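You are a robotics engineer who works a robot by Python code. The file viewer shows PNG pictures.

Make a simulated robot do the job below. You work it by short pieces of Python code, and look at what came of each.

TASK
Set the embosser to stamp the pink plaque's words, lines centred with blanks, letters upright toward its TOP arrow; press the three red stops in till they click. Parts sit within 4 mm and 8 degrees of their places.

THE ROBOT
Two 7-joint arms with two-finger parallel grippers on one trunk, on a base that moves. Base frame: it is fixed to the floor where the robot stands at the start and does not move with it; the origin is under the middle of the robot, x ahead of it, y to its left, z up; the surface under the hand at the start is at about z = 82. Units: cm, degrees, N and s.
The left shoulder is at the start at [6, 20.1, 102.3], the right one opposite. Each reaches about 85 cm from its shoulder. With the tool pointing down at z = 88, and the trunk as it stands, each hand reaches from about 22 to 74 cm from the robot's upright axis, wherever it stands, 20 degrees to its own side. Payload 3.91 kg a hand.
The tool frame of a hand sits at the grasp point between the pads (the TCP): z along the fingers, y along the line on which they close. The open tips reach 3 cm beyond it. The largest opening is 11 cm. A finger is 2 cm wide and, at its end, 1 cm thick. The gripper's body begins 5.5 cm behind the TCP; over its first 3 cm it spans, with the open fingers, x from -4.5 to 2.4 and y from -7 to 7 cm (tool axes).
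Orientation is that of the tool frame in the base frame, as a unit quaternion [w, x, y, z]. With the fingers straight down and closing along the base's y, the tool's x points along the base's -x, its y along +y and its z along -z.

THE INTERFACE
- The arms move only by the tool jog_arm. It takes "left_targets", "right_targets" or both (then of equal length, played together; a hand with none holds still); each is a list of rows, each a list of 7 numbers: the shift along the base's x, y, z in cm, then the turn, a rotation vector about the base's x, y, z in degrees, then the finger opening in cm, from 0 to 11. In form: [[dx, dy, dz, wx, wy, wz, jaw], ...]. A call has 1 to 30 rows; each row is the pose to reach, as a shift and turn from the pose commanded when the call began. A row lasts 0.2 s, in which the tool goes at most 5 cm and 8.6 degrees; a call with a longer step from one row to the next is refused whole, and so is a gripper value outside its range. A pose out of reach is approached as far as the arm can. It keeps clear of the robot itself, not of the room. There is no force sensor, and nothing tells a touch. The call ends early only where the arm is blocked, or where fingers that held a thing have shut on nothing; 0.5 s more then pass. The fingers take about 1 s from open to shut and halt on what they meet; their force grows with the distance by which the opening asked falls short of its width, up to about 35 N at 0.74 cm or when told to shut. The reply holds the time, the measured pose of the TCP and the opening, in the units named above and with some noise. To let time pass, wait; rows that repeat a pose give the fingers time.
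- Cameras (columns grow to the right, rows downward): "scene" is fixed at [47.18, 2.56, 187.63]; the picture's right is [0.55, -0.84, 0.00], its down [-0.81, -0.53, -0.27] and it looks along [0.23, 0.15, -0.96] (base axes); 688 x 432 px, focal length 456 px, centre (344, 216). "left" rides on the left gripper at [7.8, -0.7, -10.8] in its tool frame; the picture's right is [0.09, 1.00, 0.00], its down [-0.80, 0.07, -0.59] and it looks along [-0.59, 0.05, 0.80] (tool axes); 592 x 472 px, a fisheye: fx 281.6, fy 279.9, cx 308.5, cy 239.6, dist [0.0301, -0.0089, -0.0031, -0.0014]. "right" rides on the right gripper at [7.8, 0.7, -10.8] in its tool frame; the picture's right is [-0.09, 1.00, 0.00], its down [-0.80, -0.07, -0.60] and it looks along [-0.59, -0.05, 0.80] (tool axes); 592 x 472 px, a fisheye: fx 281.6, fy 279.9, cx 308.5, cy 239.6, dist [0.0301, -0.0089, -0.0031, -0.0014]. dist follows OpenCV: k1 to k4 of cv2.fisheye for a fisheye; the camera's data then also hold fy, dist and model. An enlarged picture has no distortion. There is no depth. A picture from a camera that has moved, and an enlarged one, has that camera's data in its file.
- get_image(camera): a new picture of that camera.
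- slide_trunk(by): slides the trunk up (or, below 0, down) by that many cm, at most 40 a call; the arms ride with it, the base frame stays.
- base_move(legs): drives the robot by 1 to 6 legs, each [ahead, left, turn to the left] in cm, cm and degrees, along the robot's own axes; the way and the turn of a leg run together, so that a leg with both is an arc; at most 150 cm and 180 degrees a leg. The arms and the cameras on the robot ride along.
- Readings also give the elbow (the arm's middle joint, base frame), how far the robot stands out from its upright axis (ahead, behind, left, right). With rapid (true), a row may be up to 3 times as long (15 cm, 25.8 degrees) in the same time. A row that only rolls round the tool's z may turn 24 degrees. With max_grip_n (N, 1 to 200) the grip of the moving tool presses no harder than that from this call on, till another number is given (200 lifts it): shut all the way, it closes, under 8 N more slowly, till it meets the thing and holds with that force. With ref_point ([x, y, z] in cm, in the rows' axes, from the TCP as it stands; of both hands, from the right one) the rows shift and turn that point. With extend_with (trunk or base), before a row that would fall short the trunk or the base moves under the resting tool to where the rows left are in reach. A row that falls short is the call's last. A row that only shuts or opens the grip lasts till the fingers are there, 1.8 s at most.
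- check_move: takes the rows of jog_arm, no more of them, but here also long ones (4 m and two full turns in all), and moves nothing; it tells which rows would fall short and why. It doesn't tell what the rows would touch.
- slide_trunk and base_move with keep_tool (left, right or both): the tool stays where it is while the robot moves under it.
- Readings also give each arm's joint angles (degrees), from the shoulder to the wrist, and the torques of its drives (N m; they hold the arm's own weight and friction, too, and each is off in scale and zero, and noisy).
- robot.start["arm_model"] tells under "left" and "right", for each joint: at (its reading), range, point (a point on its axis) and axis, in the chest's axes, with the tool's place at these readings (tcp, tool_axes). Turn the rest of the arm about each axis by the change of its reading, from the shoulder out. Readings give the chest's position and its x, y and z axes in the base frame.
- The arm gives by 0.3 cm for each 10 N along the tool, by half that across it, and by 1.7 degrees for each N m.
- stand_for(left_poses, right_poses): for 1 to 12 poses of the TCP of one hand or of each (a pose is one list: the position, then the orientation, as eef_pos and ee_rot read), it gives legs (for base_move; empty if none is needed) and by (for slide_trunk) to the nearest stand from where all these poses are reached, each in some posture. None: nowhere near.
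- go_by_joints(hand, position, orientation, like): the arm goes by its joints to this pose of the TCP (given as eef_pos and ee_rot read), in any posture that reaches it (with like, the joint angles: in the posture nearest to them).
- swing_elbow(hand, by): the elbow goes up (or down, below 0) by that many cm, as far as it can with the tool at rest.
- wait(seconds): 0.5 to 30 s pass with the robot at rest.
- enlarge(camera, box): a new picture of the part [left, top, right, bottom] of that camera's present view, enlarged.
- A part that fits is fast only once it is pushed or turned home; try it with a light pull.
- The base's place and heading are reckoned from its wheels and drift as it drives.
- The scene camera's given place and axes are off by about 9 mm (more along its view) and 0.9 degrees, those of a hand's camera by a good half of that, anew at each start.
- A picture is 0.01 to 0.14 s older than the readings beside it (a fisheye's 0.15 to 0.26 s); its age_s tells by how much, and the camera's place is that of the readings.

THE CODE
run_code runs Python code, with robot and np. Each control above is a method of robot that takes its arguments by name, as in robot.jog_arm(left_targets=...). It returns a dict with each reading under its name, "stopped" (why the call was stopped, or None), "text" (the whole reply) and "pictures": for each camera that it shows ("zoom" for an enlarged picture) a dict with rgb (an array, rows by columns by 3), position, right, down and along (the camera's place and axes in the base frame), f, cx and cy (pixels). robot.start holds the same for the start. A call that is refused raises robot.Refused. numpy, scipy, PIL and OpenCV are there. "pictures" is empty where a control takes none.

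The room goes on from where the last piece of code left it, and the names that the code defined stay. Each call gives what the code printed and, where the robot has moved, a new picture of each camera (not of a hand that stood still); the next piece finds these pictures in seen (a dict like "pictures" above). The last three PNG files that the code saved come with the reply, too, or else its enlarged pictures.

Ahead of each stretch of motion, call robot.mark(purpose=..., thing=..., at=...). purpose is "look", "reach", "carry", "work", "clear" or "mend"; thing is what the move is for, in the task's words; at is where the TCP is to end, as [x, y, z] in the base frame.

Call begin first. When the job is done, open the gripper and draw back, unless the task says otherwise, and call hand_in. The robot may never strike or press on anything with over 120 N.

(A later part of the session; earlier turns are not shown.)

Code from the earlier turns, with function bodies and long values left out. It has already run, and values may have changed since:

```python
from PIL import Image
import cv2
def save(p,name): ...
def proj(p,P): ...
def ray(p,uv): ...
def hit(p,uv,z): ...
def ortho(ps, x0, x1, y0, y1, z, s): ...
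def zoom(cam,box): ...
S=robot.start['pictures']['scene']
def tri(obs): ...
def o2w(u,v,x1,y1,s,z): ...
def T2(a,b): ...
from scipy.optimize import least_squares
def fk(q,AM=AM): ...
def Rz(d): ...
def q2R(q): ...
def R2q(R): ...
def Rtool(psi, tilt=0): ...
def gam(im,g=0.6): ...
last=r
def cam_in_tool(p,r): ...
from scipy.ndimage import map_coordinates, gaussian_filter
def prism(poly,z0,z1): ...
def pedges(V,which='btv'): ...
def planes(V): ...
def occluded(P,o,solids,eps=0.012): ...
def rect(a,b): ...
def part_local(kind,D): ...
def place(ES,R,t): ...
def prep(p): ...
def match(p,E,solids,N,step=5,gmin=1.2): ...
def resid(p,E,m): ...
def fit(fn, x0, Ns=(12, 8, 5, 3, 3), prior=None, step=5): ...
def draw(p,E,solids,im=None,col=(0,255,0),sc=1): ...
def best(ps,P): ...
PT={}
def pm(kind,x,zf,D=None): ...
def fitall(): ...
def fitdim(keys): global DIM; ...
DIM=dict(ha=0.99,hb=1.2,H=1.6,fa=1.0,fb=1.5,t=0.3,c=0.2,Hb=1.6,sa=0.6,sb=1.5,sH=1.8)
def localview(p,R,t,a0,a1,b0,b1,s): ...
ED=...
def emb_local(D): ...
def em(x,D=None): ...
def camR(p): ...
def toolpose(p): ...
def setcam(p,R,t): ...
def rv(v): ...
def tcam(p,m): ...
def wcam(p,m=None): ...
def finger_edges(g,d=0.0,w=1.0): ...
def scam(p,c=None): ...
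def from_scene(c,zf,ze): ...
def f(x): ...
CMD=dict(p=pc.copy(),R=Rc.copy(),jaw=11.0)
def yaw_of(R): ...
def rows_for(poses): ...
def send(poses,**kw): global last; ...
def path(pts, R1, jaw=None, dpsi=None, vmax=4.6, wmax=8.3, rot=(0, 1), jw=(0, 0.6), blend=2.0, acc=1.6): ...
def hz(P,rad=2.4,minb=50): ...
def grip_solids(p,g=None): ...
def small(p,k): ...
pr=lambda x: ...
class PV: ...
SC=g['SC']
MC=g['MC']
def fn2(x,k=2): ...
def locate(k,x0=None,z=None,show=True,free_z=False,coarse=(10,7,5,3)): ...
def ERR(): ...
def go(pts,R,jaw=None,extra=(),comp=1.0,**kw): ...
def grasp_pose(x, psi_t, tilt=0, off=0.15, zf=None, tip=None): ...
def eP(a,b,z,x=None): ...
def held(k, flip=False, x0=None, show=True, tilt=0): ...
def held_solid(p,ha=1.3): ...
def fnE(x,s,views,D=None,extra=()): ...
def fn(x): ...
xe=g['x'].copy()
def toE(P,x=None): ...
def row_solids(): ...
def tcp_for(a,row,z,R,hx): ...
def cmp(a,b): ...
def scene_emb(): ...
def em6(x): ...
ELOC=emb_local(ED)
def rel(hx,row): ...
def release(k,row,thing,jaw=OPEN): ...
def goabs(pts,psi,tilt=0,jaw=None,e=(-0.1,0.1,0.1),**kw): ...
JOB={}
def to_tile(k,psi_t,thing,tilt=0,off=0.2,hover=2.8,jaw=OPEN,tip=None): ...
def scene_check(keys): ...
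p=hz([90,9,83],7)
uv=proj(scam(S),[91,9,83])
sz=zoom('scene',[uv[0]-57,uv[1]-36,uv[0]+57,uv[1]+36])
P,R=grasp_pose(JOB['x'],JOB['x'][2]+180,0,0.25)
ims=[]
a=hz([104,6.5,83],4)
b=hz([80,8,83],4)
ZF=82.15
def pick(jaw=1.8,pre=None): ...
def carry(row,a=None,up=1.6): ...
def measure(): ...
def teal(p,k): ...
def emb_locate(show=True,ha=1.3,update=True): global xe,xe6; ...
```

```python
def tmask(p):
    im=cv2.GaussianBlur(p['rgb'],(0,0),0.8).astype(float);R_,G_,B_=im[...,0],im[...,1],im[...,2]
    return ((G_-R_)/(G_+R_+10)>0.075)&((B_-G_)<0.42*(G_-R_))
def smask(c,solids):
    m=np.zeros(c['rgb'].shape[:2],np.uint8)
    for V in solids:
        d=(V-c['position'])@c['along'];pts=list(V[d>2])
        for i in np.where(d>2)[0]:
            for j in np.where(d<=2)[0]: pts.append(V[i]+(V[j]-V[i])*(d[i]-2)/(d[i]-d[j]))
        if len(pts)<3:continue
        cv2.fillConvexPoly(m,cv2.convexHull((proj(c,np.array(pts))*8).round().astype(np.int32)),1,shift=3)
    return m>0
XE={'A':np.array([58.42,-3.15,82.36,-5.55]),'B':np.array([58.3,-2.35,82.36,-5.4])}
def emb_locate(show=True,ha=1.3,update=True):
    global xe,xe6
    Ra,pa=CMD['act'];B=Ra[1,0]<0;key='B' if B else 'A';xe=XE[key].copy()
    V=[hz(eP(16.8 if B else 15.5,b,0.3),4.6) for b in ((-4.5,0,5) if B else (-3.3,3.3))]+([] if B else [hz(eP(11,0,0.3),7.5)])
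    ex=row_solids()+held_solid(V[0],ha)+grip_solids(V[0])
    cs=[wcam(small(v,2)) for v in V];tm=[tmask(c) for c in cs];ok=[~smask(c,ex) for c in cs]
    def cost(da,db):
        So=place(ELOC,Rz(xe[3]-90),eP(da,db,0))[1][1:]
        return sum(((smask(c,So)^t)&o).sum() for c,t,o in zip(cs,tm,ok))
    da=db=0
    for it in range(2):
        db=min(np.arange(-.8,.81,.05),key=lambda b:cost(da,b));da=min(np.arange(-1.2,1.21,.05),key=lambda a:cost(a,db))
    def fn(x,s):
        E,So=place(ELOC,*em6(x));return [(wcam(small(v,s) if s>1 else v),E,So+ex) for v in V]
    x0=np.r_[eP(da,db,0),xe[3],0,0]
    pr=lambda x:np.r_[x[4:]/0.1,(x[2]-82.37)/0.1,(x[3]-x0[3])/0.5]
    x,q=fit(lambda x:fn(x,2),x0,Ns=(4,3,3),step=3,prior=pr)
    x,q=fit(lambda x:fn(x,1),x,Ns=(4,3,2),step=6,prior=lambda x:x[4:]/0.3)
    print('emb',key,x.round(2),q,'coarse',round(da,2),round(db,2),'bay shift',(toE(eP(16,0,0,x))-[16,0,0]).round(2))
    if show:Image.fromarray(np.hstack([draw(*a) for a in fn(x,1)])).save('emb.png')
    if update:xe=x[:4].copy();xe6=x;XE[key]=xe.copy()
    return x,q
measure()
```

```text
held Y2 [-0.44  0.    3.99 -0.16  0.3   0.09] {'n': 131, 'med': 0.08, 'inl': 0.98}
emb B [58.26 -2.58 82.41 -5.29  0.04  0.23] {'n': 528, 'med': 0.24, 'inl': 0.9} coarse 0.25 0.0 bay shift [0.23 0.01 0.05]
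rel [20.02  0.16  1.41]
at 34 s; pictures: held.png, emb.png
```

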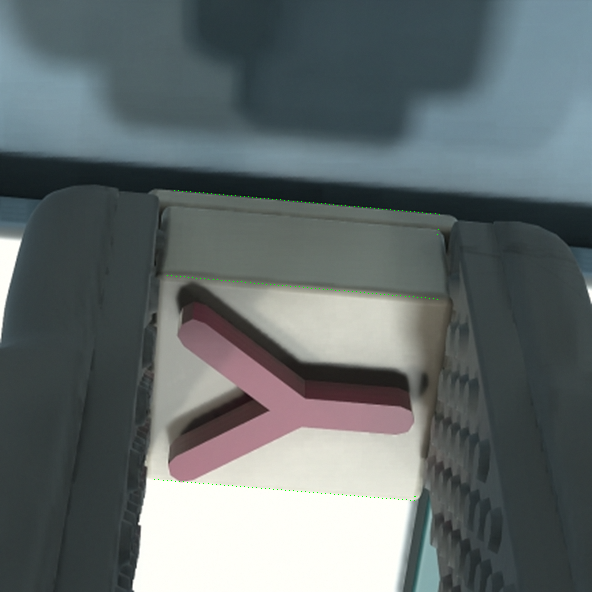

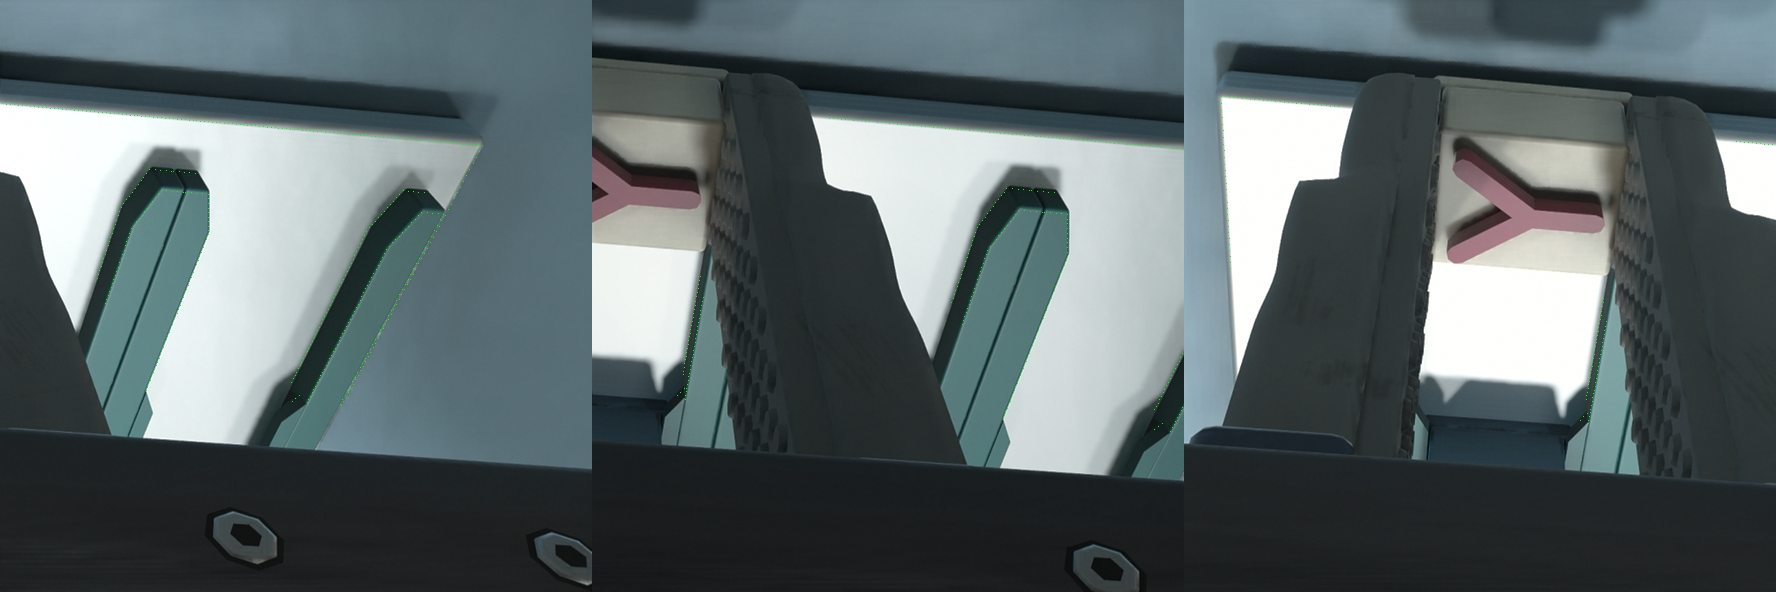

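```python
def insert(a_end=13.15,zp=-0.15):
    k=JOB['k'];row=JOB['row'];xh=JOB['xh'];d=rel(xh[:3],row);w=1 if PT[k]['kind']=='B2' else 0
    assert JOB['qe']['inl']>0.75 and JOB['qh']['inl']>0.75 and abs(d[1])<0.7 and 0.9<d[2]<2.2,'check the fit'
    Ra,pa=CMD['act'];Re=Rz(xe[3]-90)
    dyaw=(xe[3]+JOB['dpe']-yaw_of(Ra)+180)%360-180
    pts=[CMD['p']+Re@(np.array(t)-d) for t in ([19.35+w,0,0.85],[19.3+w,0,0.2],[16.6+w,0,zp],[a_end-w,0,zp])]
    robot.mark(purpose='work',thing=JOB['thing'],at=(pts[-1]+pa-CMD['p']).tolist())
    r=send(path(pts,Rz(dyaw)@CMD['R'],vmax=0.9,acc=0.6,blend=0.4,rot=(0,0.15)))
    x6,q=held(k,x0=np.r_[xh[:3],0,0,0],tilt=JOB['tilt'],show=False);keep={a:b.copy() for a,b in XE.items()}
    emb_locate(ha=1.4+w,show=False);JOB['end']=rel(xh[:3],row);print('END rel',JOB['end'].round(2),r['left_joint torques'])
    a=hz(eP(14,row*ED['p'],0.6),5.0);b=zoom('right',[525,150,592,215])
    Image.fromarray(np.hstack([a['rgb'],b['rgb']])).save('end.png');scene_emb()
insert()
```

```text
t 36.2 at [ 61.29 -16.67  86.49] err [-0.25 -0.04  0.42] [-0.2   0.16  0.1 ] gap 2.3 q [1.1, 54.0, -54.2, 65.7, 28.0, 63.9, 131.5] stop None
held Y2 [-0.43  0.    3.96 -0.06 -0.28  0.08] {'n': 122, 'med': 0.06, 'inl': 0.98}
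emb B [58.12 -1.35 82.51 -4.93 -0.17 -0.07] {'n': 663, 'med': 0.18, 'inl': 0.9} coarse -1.2 -0.2 bay shift [-1.21 -0.15  0.11]
END rel [14.57  0.01 -0.  ] [-5.31, -21.6, -3.4, -1.84, -0.66, 0.23, -0.05]
scene emb [58.29 -3.24 -5.54] {'n': 853, 'med': 0.81, 'inl': 0.7} bay since start [15.9  -0.12  0.  ]
at 36 s; pictures: scene, left, end.png
```

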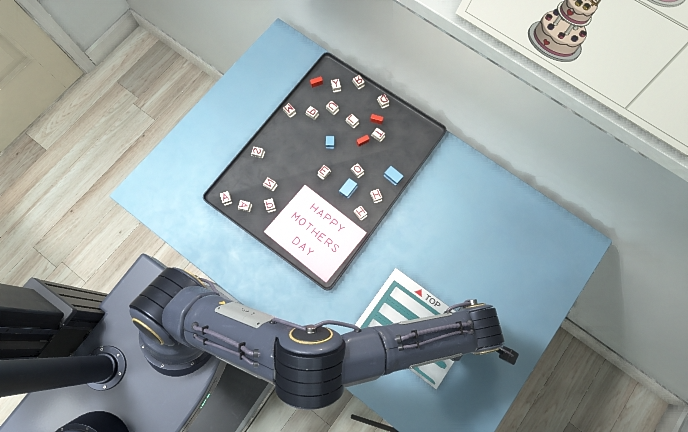

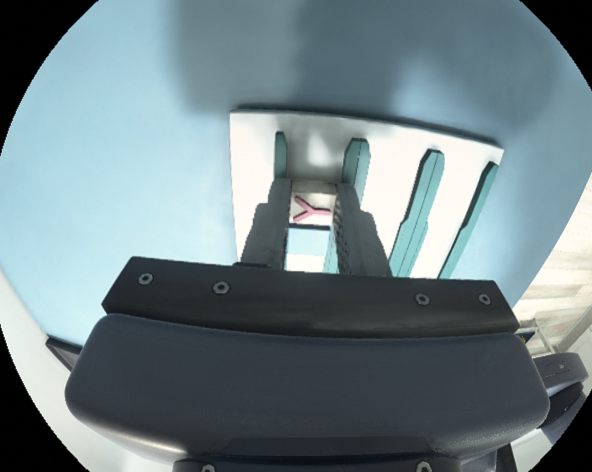

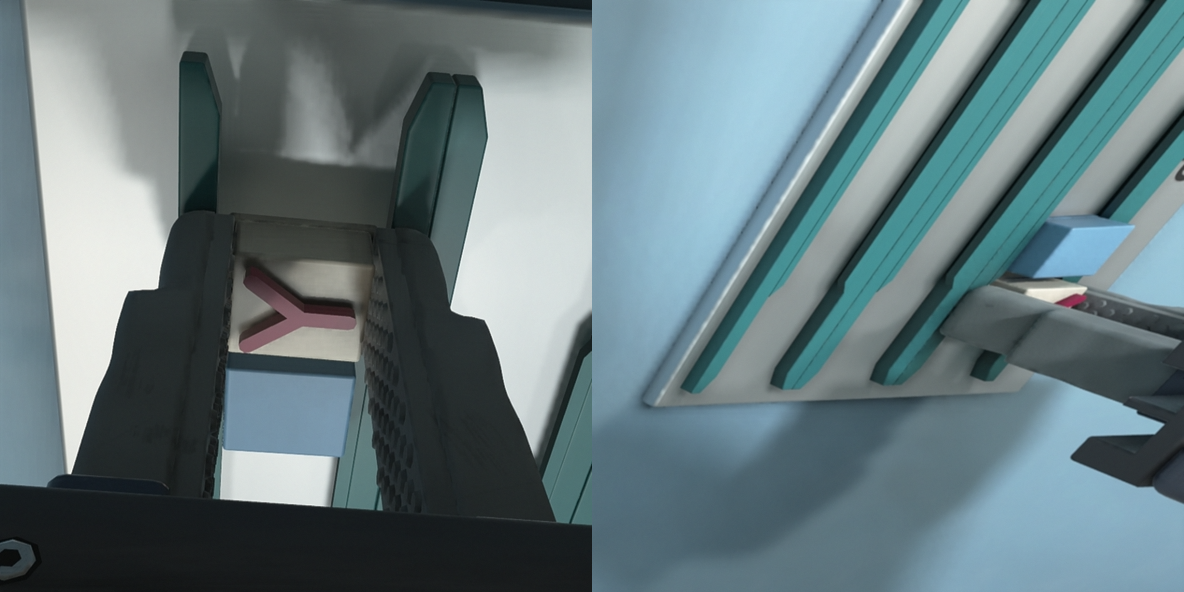

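```python
a=hz(eP(13.6,ED['p'],1.4),2.6);b=zoom('right',[566,172,592,198])
Image.fromarray(gam(np.hstack([a['rgb'],b['rgb']]),0.7)).save('a.png')
emb_locate();print(rel(JOB['xh'][:3],1))
Re,te=em6(xe6)
p=wcam(a);pa_=a
for aa in (12.0,12.3,12.6):
    print(aa,proj(p,np.array([[aa+1,ED['p'],1.6],[aa-1,ED['p'],1.6]])@Re.T+te).round(0).tolist())
```

```text
emb B [58.14 -0.88 82.51 -4.86 -0.19 -0.18] {'n': 1060, 'med': 0.25, 'inl': 0.9} coarse -0.45 0.0 bay shift [-0.46  0.   -0.  ]
[15.045  0.011  0.004]
12.0 [[286.0, 404.0], [270.0, 560.0]]
12.3 [[289.0, 379.0], [273.0, 538.0]]
12.6 [[291.0, 353.0], [275.0, 515.0]]
at 36 s; pictures: a.png, emb.png
```

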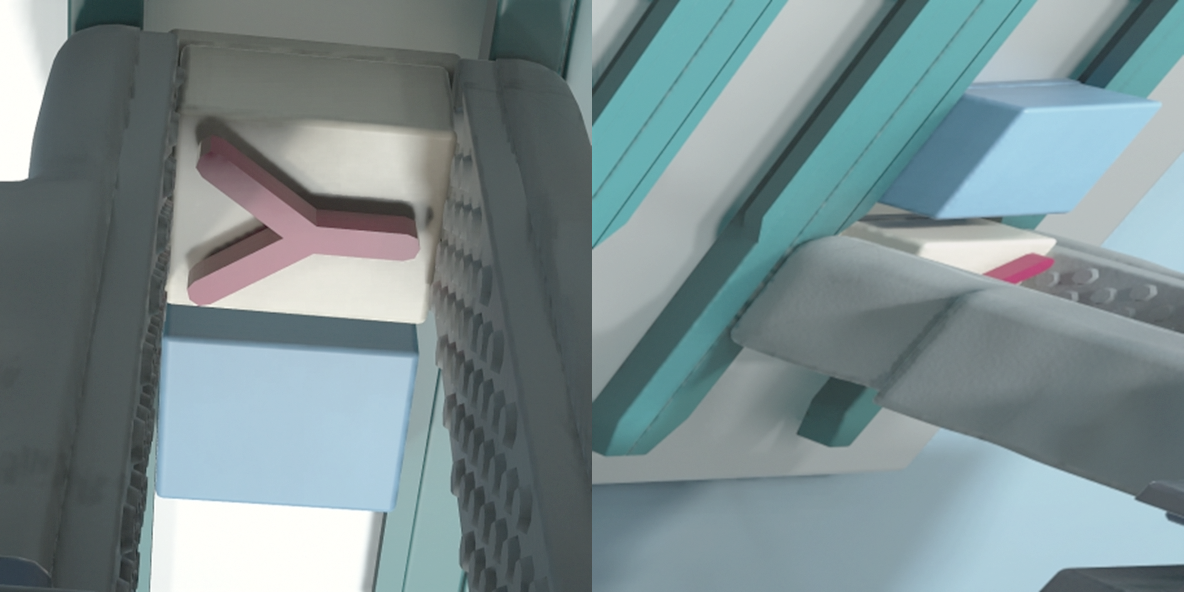

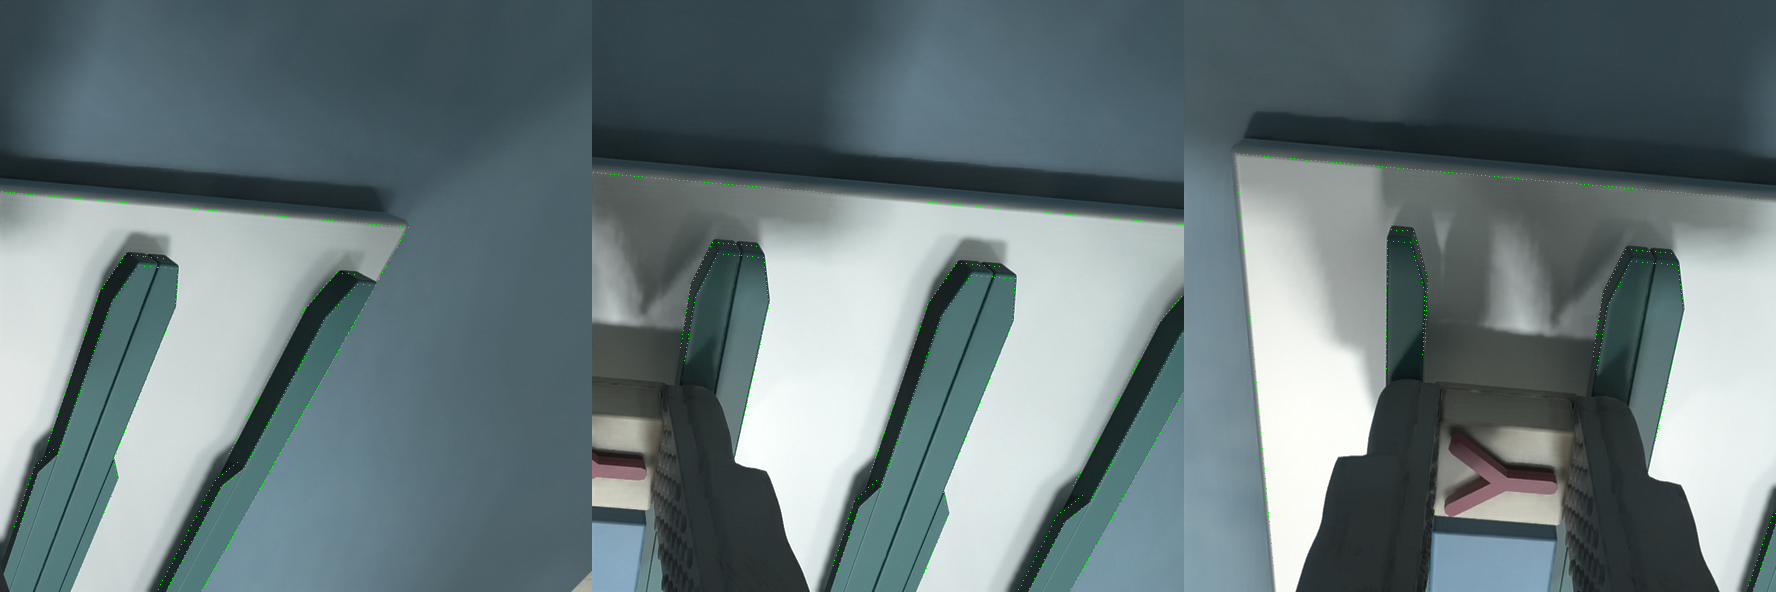

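```python
Re=Rz(xe[3]-90);p0=CMD['p'].copy();R=CMD['R'];p1=p0+Re@[-0.2,0,0.42]
robot.mark(purpose='mend',thing='letter Y',at=p1.tolist())
r=send([(p0,R,3.0),(p1,R,3.0),(p1,R,1.8)])
JOB['h0']=np.array([-0.25,0,4.25]);measure()
b=zoom('right',[566,172,592,198]);save(b,'a.png');print(r['left_joint torques'])
```

```text
t 38.1 at [ 61.45 -16.41  86.69] err [-0.1   0.02  0.2 ] [0.13 0.1  0.28] gap 2.3 q [1.0, 53.5, -54.4, 66.1, 27.7, 64.2, 131.4] stop None
held Y2 [-0.18 -0.02  4.25  0.3   0.7  -0.48] {'n': 28, 'med': 0.25, 'inl': 0.71}
emb B [58.12 -0.93 82.45 -4.24 -0.05  0.07] {'n': 1159, 'med': 0.27, 'inl': 0.89} coarse 0.1 0.2 bay shift [ 0.05  0.15 -0.07]
rel [14.99  0.03 -0.01]
[-7.15, -23.33, -2.54, -3.4, 0.01, -0.04, -0.01]
at 38 s; pictures: scene, left, held.png, emb.png, a.png
```

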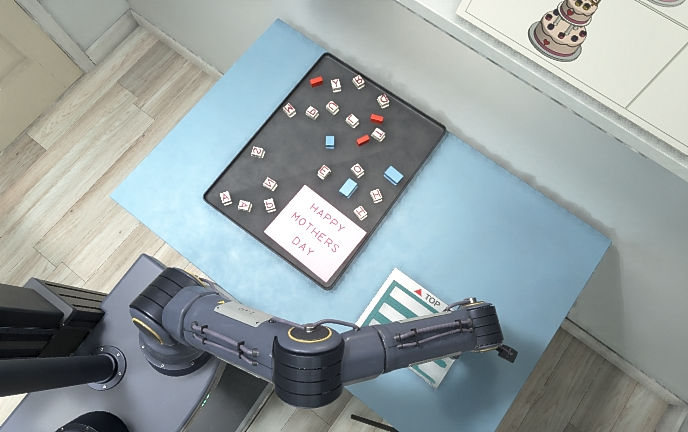

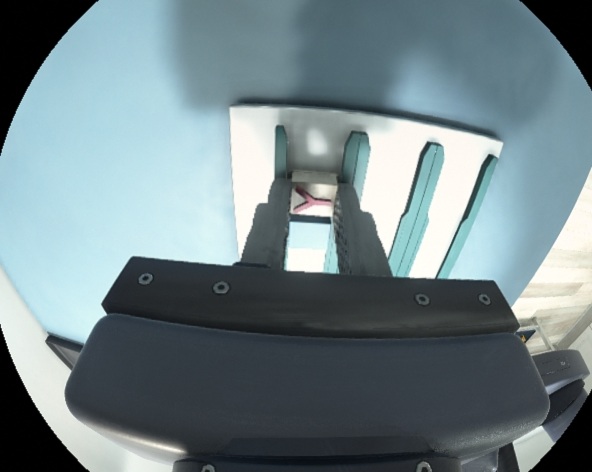

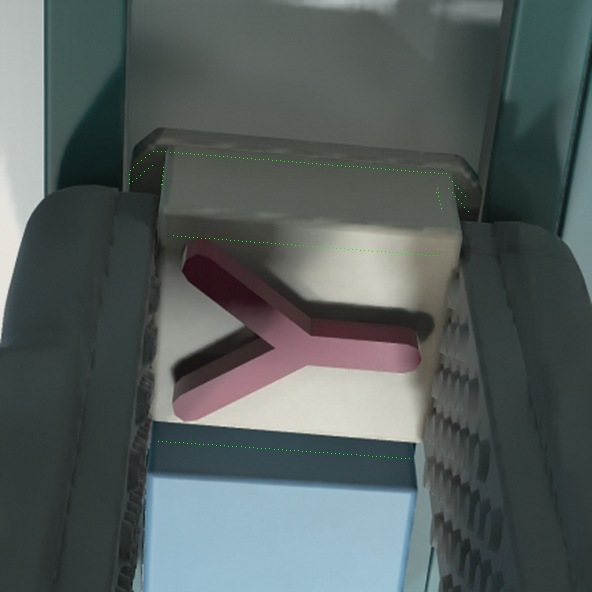

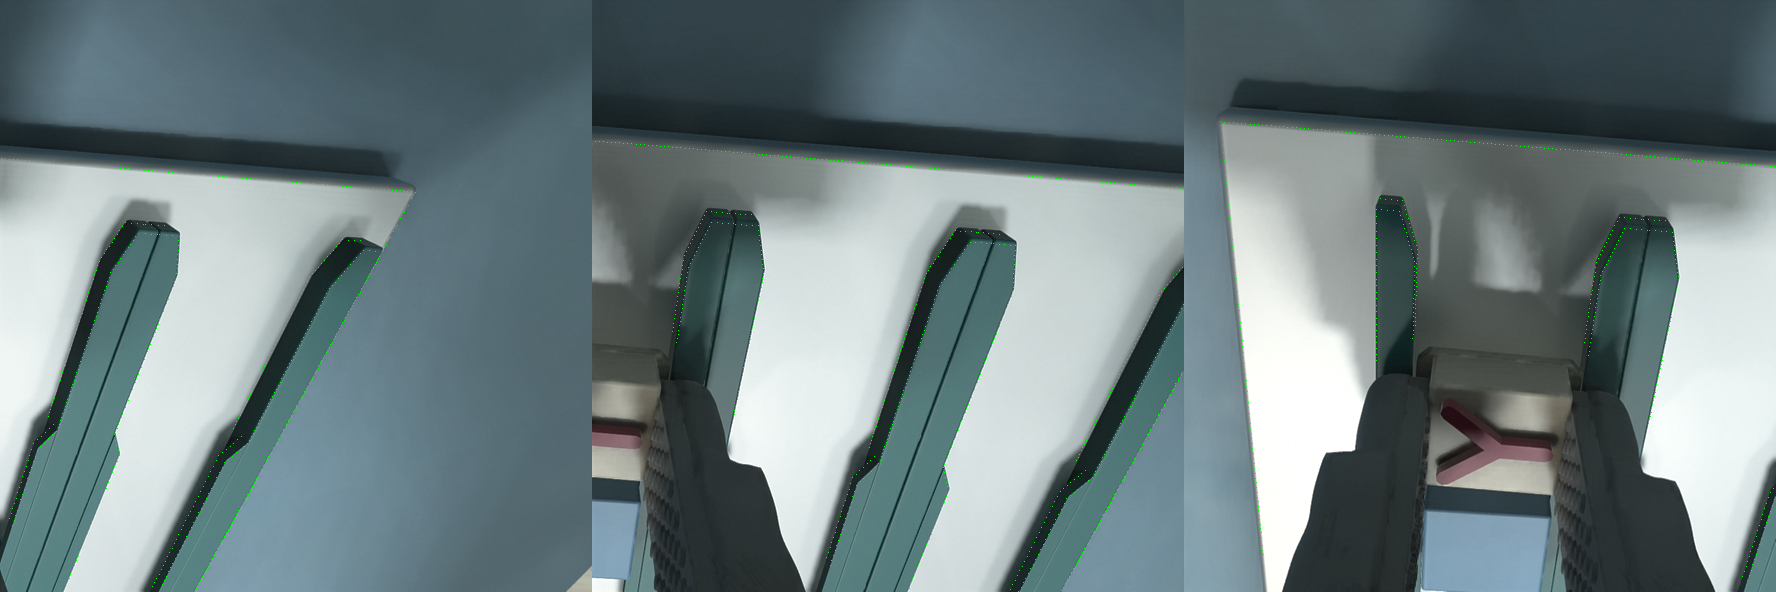

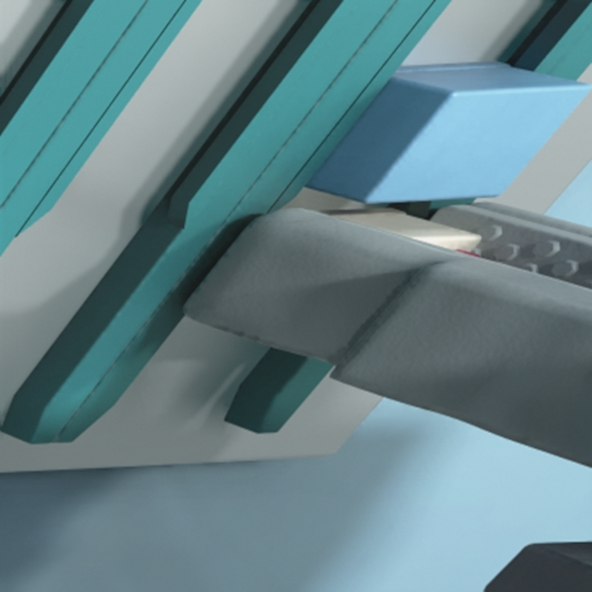

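```python
def held(k,x0=None,show=True,tilt=0):
    Ra,pa=CMD['act'];o=PT[k]
    p=hz(pa+Ra@[0,0,3.2],3.4 if o['kind']=='B2' else 2.3,50)
    w=1.5 if o['kind']=='stop' else 1.2
    G=[prism([(-1.03,s*(w-.06)),(1.03,s*(w-.06)),(1.03,s*(w+1.2)),(-1.03,s*(w+1.2))],-6,3.03) for s in(-1,1)]
    R0=Rtool(90,tilt).T;Lc=part_local(o['kind'],DIM)
    def fn(x,s):
        E,So=place(Lc,rv(x[3:])@R0,x[:3]);return [(tcam(small(p,s) if s>1 else p,MC),E,So+G)]
    res=[]
    for dx in (-0.45,-0.3,-0.15,0,0.15,0.3,0.45):
        xs=x0+[dx,0,0,0,0,0]
        try:
            x,q=fit(lambda x:fn(x,4),xs,Ns=(3,3),step=3,prior=lambda x:(x-xs)/[.3,.1,.1,1,1,1])
            x,q=fit(lambda x:fn(x,2),x,Ns=(4,3,2),step=3,prior=lambda x:(x-xs)/[.5,.1,.3,1,4,1])
            res.append((q['n']*q['inl'],x,q))
        except Exception as e:pass
    _,x,q=max(res,key=lambda t:t[0])
    print('held',k,x.round(2),q);o['held_p']=p
    if show:Image.fromarray(gam(draw(*fn(x,1)[0]),0.8)).save('held.png')
    return x,q
xh,q=held('Y2',np.array([0,0,4.1,0,0,0]));print(rel(xh[:3],1))
save({'rgb':cv2.resize(gam(PT['Y2']['held_p']['rgb'],0.7),None,fx=2,fy=2,interpolation=cv2.INTER_CUBIC)},'a.png')
```

```text
held Y2 [ 0.09 -0.01  4.09  0.22 -0.3   0.32] {'n': 182, 'med': 0.14, 'inl': 0.9}
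[15.26   0.02   0.151]
at 38 s; pictures: held.png, a.png
```

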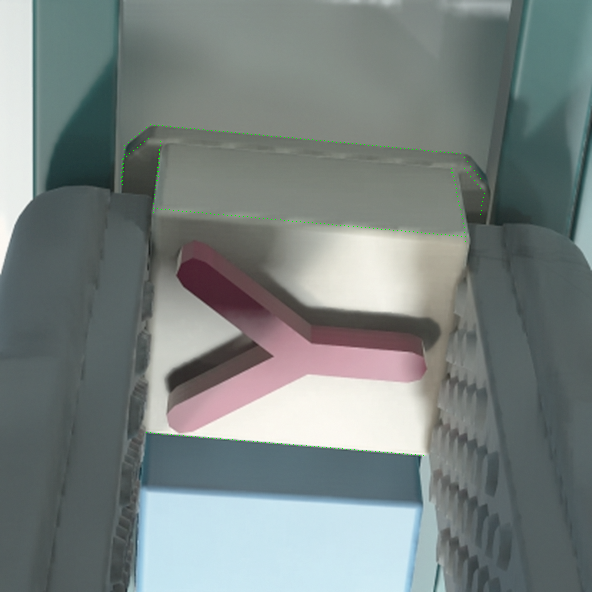

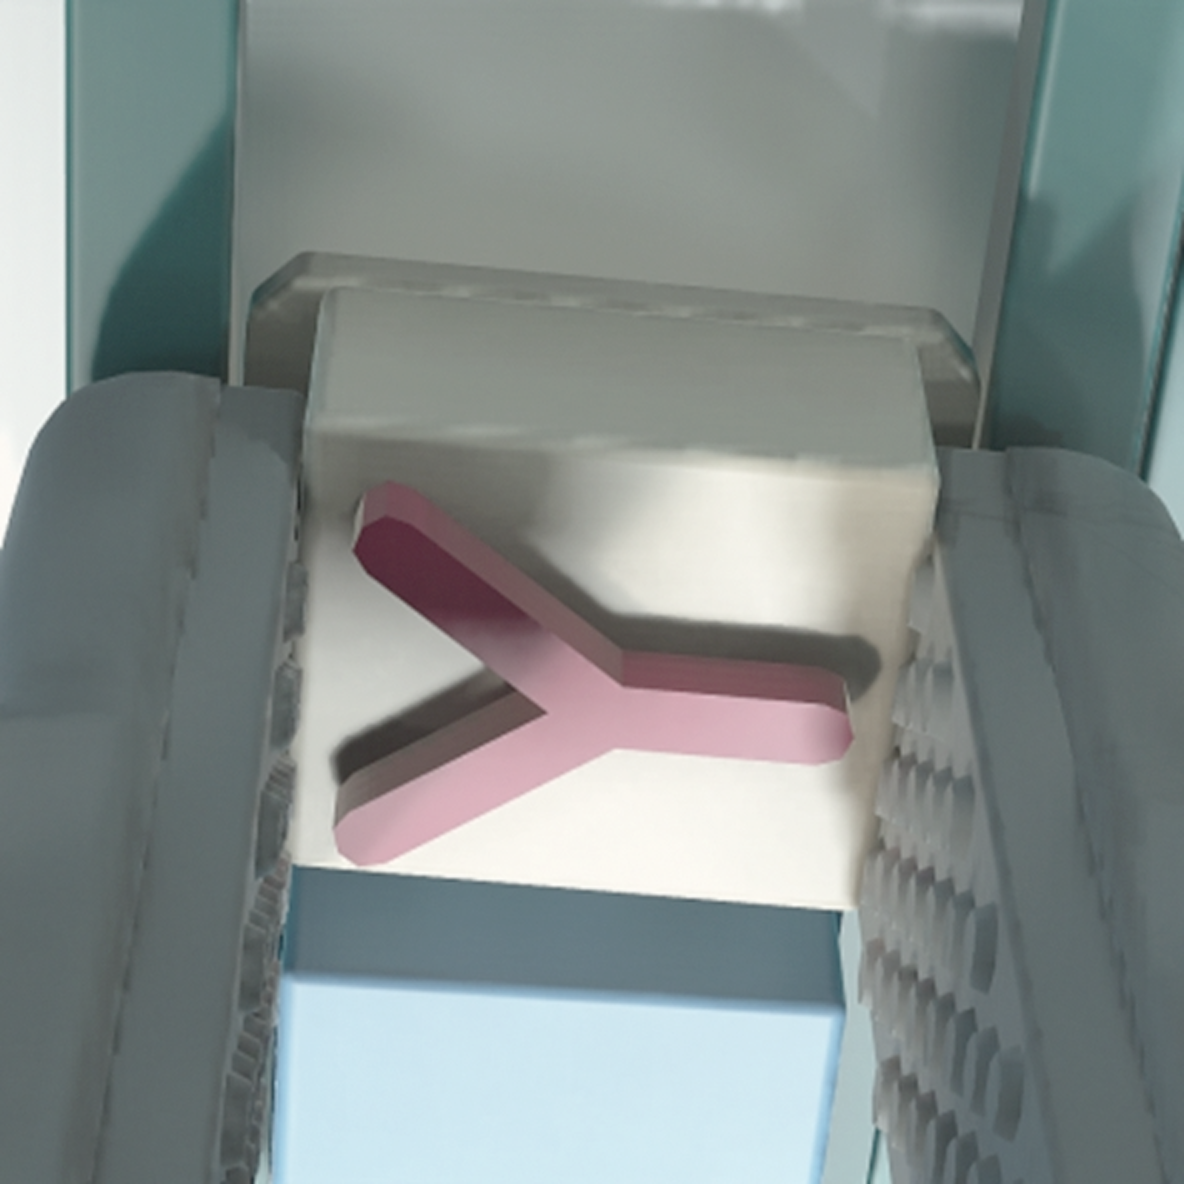

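```python
Re,te=em6(xe6);EW=place(ELOC,Re,te)
vr=[zoom('right',[525,150,592,215]),zoom('right',[566,172,592,198]),zoom('right',[535,90,592,160])]
cE=eP(16,0,0)
def rcam(p,c):
    Q=rv(c[3:]);return setcam(p,Q@camR(p),cE+Q@(p['position']-cE)+c[:3])
pic=CMD['pic'];pic['gap']=2.3
ex=row_solids()+held_solid(pic)+grip_solids(pic)
def pE(a,b,z):return Re@np.array([a,b,z])+te
ims=[draw(v,EW[0],EW[1]+ex) for v in vr]
Image.fromarray(np.hstack(ims)).save('a.png')
```

```text
at 38 s; pictures: a.png
```

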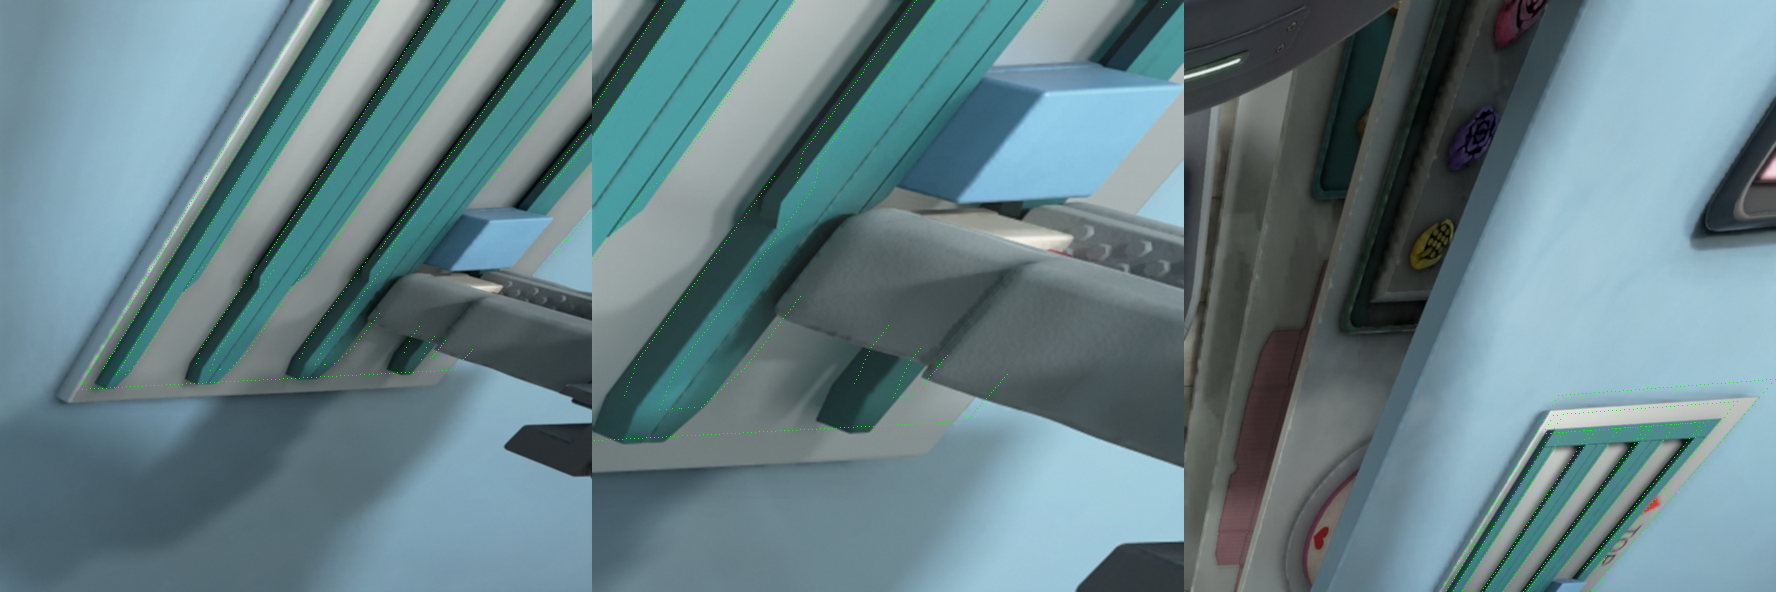

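```python
D=ED
pts=[(0,(D['pa1'],D['pb0'],0),(72,402)),(0,(D['pa1'],D['pb1'],0),(438,384)),(2,(D['pa0'],D['pb0'],0),(1549-1184,411)),(2,(D['pa0'],D['pb1'],0),(1759-1184,397)),(1,(D['Ll2'],D['p']-D['hw'],D['h']),(184,229))]
o=least_squares(lambda c:np.r_[np.concatenate([proj(rcam(vr[i],c),pE(*P))-u for i,P,u in pts]),c[3:]/0.5],np.zeros(6));print(o.x,o.fun.round(1))
c,q=fit(lambda c:[(rcam(v,c),EW[0],EW[1]+ex) for v in vr],o.x,Ns=(4,3,2),prior=lambda c:c[3:]/0.5);print(c,q);RC=c
rc=rcam(vr[1],c);hp=wcam(PT['Y2']['held_p'])
def tE(obs):
    X,res=tri(obs);return (Re.T@(X-te)-[0,ED['p'],0]).round(2),res
print('blank top trailing -b',tE([(rc,(365,202)),(hp,(421.5,506))]))
print('blank top trailing +b',tE([(rc,(497,196)),(hp,(141.5,487))]))
print('Y top leading +b',tE([(rc,(481,237)),(hp,(146,432.5))]))
print('pad tip far corner +b: plane hit');
def planeb(p,uv,b):
    d=Re.T@ray(p,uv);o=Re.T@(p['position']-te)-[0,ED['p'],0];return (o+d*(b-o[1])/d[1]).round(2)
print(planeb(rc,(433,218),1.2),planeb(rc,(184,310),-2.0),planeb(rc,(365,202),-1.2),planeb(rc,(497,196),1.2),planeb(rc,(481,237),1.2))
im=draw(rc,EW[0],EW[1]+ex,sc=2)
im=draw(rc,*place(part_local('B1',DIM),Re,pE(12.5,ED['p'],0)),im=im,sc=2,col=(255,0,0))
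im=draw(rc,*place(part_local('B1',DIM),Re,pE(15.2,ED['p'],0)),im=im,sc=2,col=(255,0,0))
Ra,pa=CMD['act'];im=draw(rc,finger_edges(2.34,0.03,1)@Ra.T+pa,[],im=im,sc=2,col=(255,255,0))
Image.fromarray(im).save('a.png')
```

```text
[-0.502  1.379  1.265 -1.886  0.906 -0.558] [-22.2  -1.2 -22.   -2.7  -9.2   7.2  -7.8   3.2  22.1  -0.8  -3.8   1.8  -1.1]
[ 0.329  0.94   0.467 -0.428 -0.243  0.446] {'n': 1241, 'med': 0.65, 'inl': 0.76}
blank top trailing -b (array([13.63, -1.06,  1.89]), array([0.21, 0.21]))
blank top trailing +b (array([13.64,  1.3 ,  1.88]), array([0.21, 0.21]))
Y top leading +b (array([14.31,  1.27,  2.12]), array([0.21, 0.21]))
pad tip far corner +b: plane hit
[14.02  1.2   1.55] [15.64 -2.    1.48] [13.4  -1.2   2.15] [13.43  1.2   2.1 ] [14.1   1.2   2.34]
at 38 s; pictures: a.png
```

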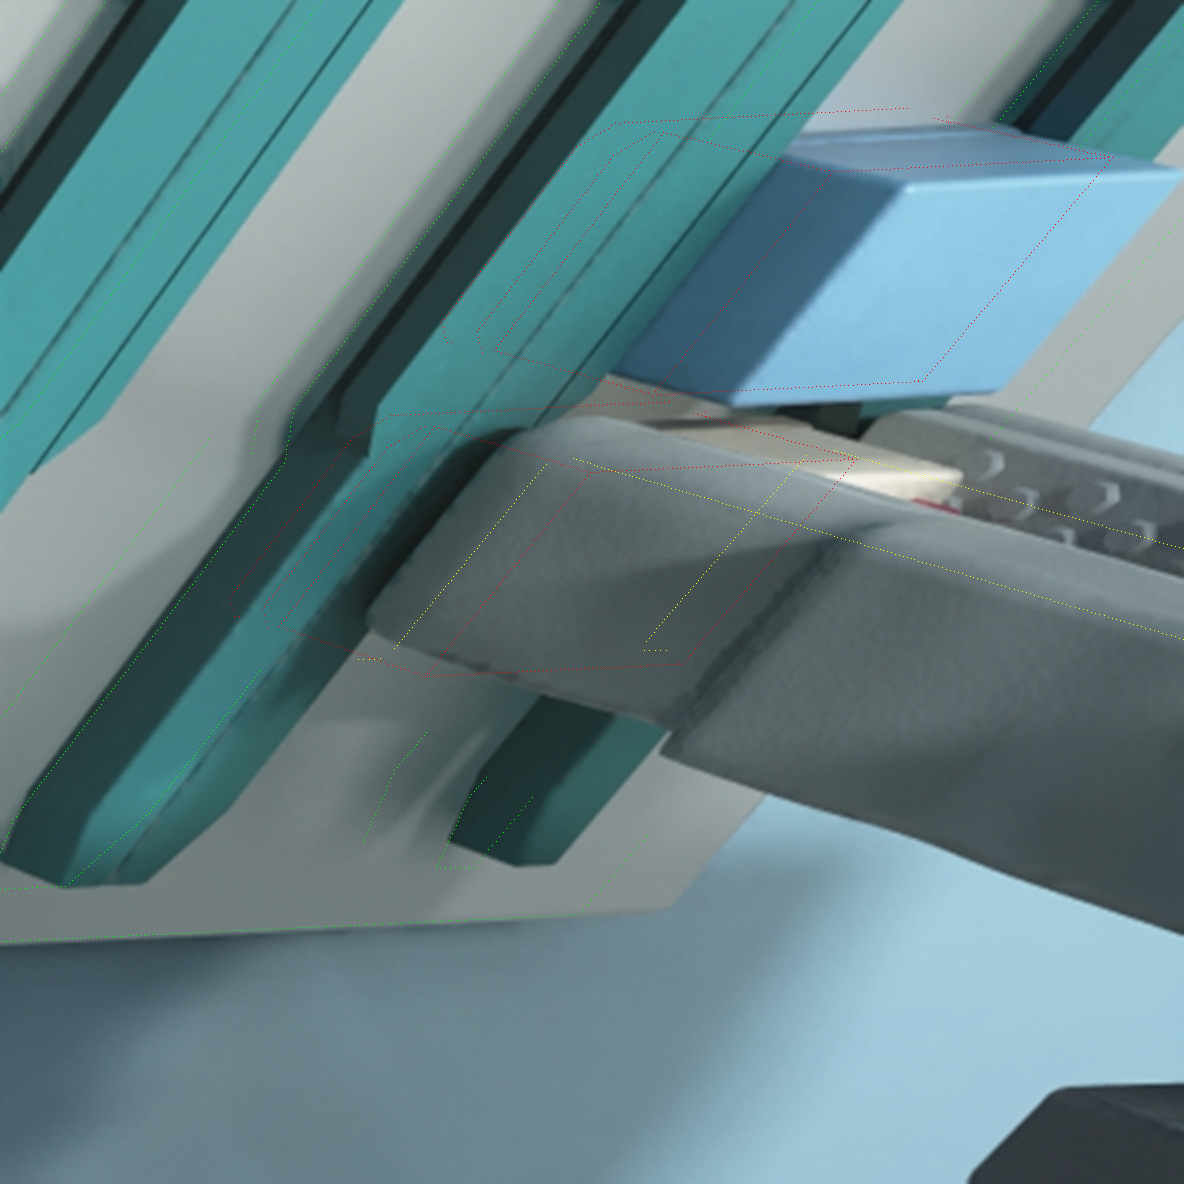

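```python
pts[-1]=(1,(D['Ll2'],D['hw'],D['h']),(184,229))
o=least_squares(lambda c:np.r_[np.concatenate([proj(rcam(vr[i],c),pE(*P))-u for i,P,u in pts]),c[3:]/0.5],np.zeros(6));print(o.x,o.fun.round(1))
c,q=fit(lambda c:[(rcam(v,c),EW[0],EW[1]+ex) for v in vr],o.x,Ns=(4,3,2),prior=lambda c:c[3:]/0.5);print(c,q);RC=c
rc=rcam(vr[1],c)
print('blank top trailing -b',tE([(rc,(365,202)),(hp,(421.5,506))]))
print('blank top trailing +b',tE([(rc,(497,196)),(hp,(141.5,487))]))
print('Y top leading +b',tE([(rc,(481,237)),(hp,(146,432.5))]))
print(planeb(rc,(444,205),1.2),planeb(rc,(184,310),-2.0),planeb(rc,(365,202),-1.2),planeb(rc,(497,196),1.2),planeb(rc,(481,237),1.2))
im=draw(rc,EW[0],EW[1]+ex,sc=2)
im=draw(rc,*place(part_local('B1',DIM),Re,pE(12.5,ED['p'],0)),im=im,sc=2,col=(255,0,0))
im=draw(rc,*place(part_local('B1',DIM),Re,pE(15.2,ED['p'],0)),im=im,sc=2,col=(255,0,0))
Ra,pa=CMD['act'];im=draw(rc,finger_edges(2.34,0.03,1)@Ra.T+pa,[],im=im,sc=2,col=(255,255,0))
Image.fromarray(im).save('a.png')
```

```text
[-0.653  1.077  0.62  -0.185  0.177  0.041] [-2.   0.3 -0.6  0.1  0.4  1.1 -1.  -0.1  1.2 -0.4 -0.4  0.4  0.1]
[-0.461  0.997  0.48   0.016 -0.029  0.435] {'n': 2195, 'med': 0.47, 'inl': 0.86}
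blank top trailing -b (array([13.64, -1.19,  1.6 ]), array([0.01, 0.01]))
blank top trailing +b (array([13.65,  1.2 ,  1.58]), array([0., 0.]))
Y top leading +b (array([14.34,  1.18,  1.83]), array([0.01, 0.01]))
[14.    1.2   1.01] [15.91 -2.    0.91] [13.63 -1.2   1.62] [13.65  1.2   1.58] [14.33  1.2   1.81]
at 38 s; pictures: a.png
```

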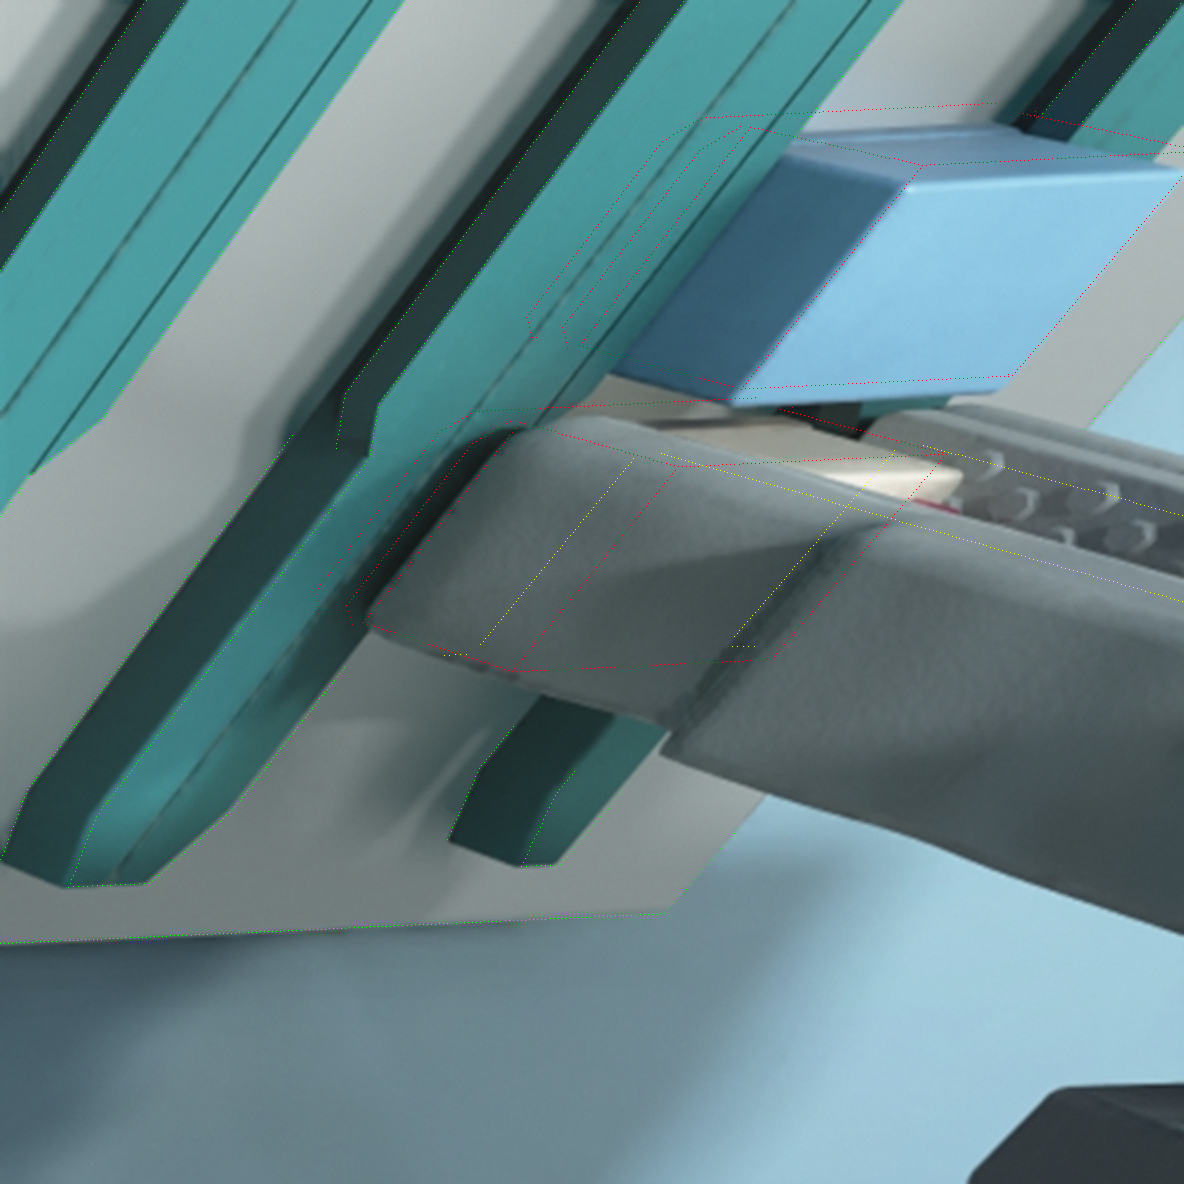

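```python
dM=np.array([0.22,0,-0.26]);MC=MC+np.r_[dM,0,0,0];Ra,pa=CMD['act']
xe[:3]+=Ra@dM;XE['B']=xe.copy();XE['A']=xe.copy();ZF=82.4;SC[2]+=0.26
TIP=0.98
robot.mark(purpose='mend',thing='letter Y',at=(pa-[0,0,0.25]).tolist())
r=send([(CMD['p']+[0,0,-0.33],CMD['R'],1.8)])
JOB['h0']=np.array([0.3,0,3.8]);measure();print(r['left_joint torques'])
def side(row,hx=None,kind='B1',name='side.png',a=14.3):
    global RC,cE,rc,Re,te
    Re,te=em6(xe6);EW=place(ELOC,Re,te);cE=eP(16,0,0)
    R0r=robot.get_image(camera='right')['pictures']['right']
    def zb(P,h):
        u=proj(rcam(R0r,RC),P);return zoom('right',[u[0]-h,u[1]-h,min(592,u[0]+h),u[1]+h])
    vr=[zb(eP(15,0,0.5),33),zb(eP(a,row*ED['p'],1),13),zb(eP(4,0,0.5),30)]
    pic=CMD['pic'];pic['gap']=last['left_finger_gap'];ex=row_solids()+held_solid(pic)+grip_solids(pic)
    c,q=fit(lambda c:[(rcam(small(v,2),c),EW[0],EW[1]+ex) for v in vr[::2]],RC,Ns=(5,4,3),prior=lambda c:(c[3:]-RC[3:])/0.1)
    c,q=fit(lambda c:[(rcam(v,c),EW[0],EW[1]+ex) for v in vr],c,Ns=(4,3,2),prior=lambda c:(c[3:]-RC[3:])/0.2);print('side',c.round(2),q)
    if q['inl']>0.78:RC=c
    rc=rcam(vr[1],c);im=draw(rc,EW[0],EW[1]+ex,sc=1.5)
    if hx is not None:
        d=rel(hx,row);im=draw(rc,*place(part_local(kind,DIM),Re,Re@[d[0],row*ED['p']+d[1],0]+te),im=im,sc=1.5,col=(255,0,0))
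    Ra,pa=CMD['act'];im=draw(rc,finger_edges(last['left_finger_gap'],0.06,1)@Ra.T+pa,[],im=im,sc=1.5,col=(255,255,0))
    Image.fromarray(im).save(name)
RC[:3]+=Ra@dM
side(1,JOB['xh'][:3])
```

```text
t 38.6 at [ 61.5  -16.54  86.49] err [-0.05 -0.11  0.33] [ 0.05 -0.12  0.3 ] gap 2.3 q [1.0, 53.8, -54.3, 66.1, 27.8, 63.8, 131.5] stop None
held Y2 [ 0.31 -0.01  3.83  0.11 -0.15  0.24] {'n': 192, 'med': 0.13, 'inl': 0.88}
emb B [58.18 -1.25 82.68 -4.26  0.07  0.01] {'n': 1149, 'med': 0.23, 'inl': 0.89} coarse 0.1 0.1 bay shift [ 0.09  0.08 -0.03]
rel [15.3   0.02 -0.03]
[-7.07, -19.36, -1.49, -2.86, 0.32, -0.02, 0.01]
side [-0.43  0.68  0.72 -0.25 -0.09  0.39] {'n': 3314, 'med': 0.44, 'inl': 0.86}
at 39 s; pictures: scene, held.png, emb.png, side.png
```

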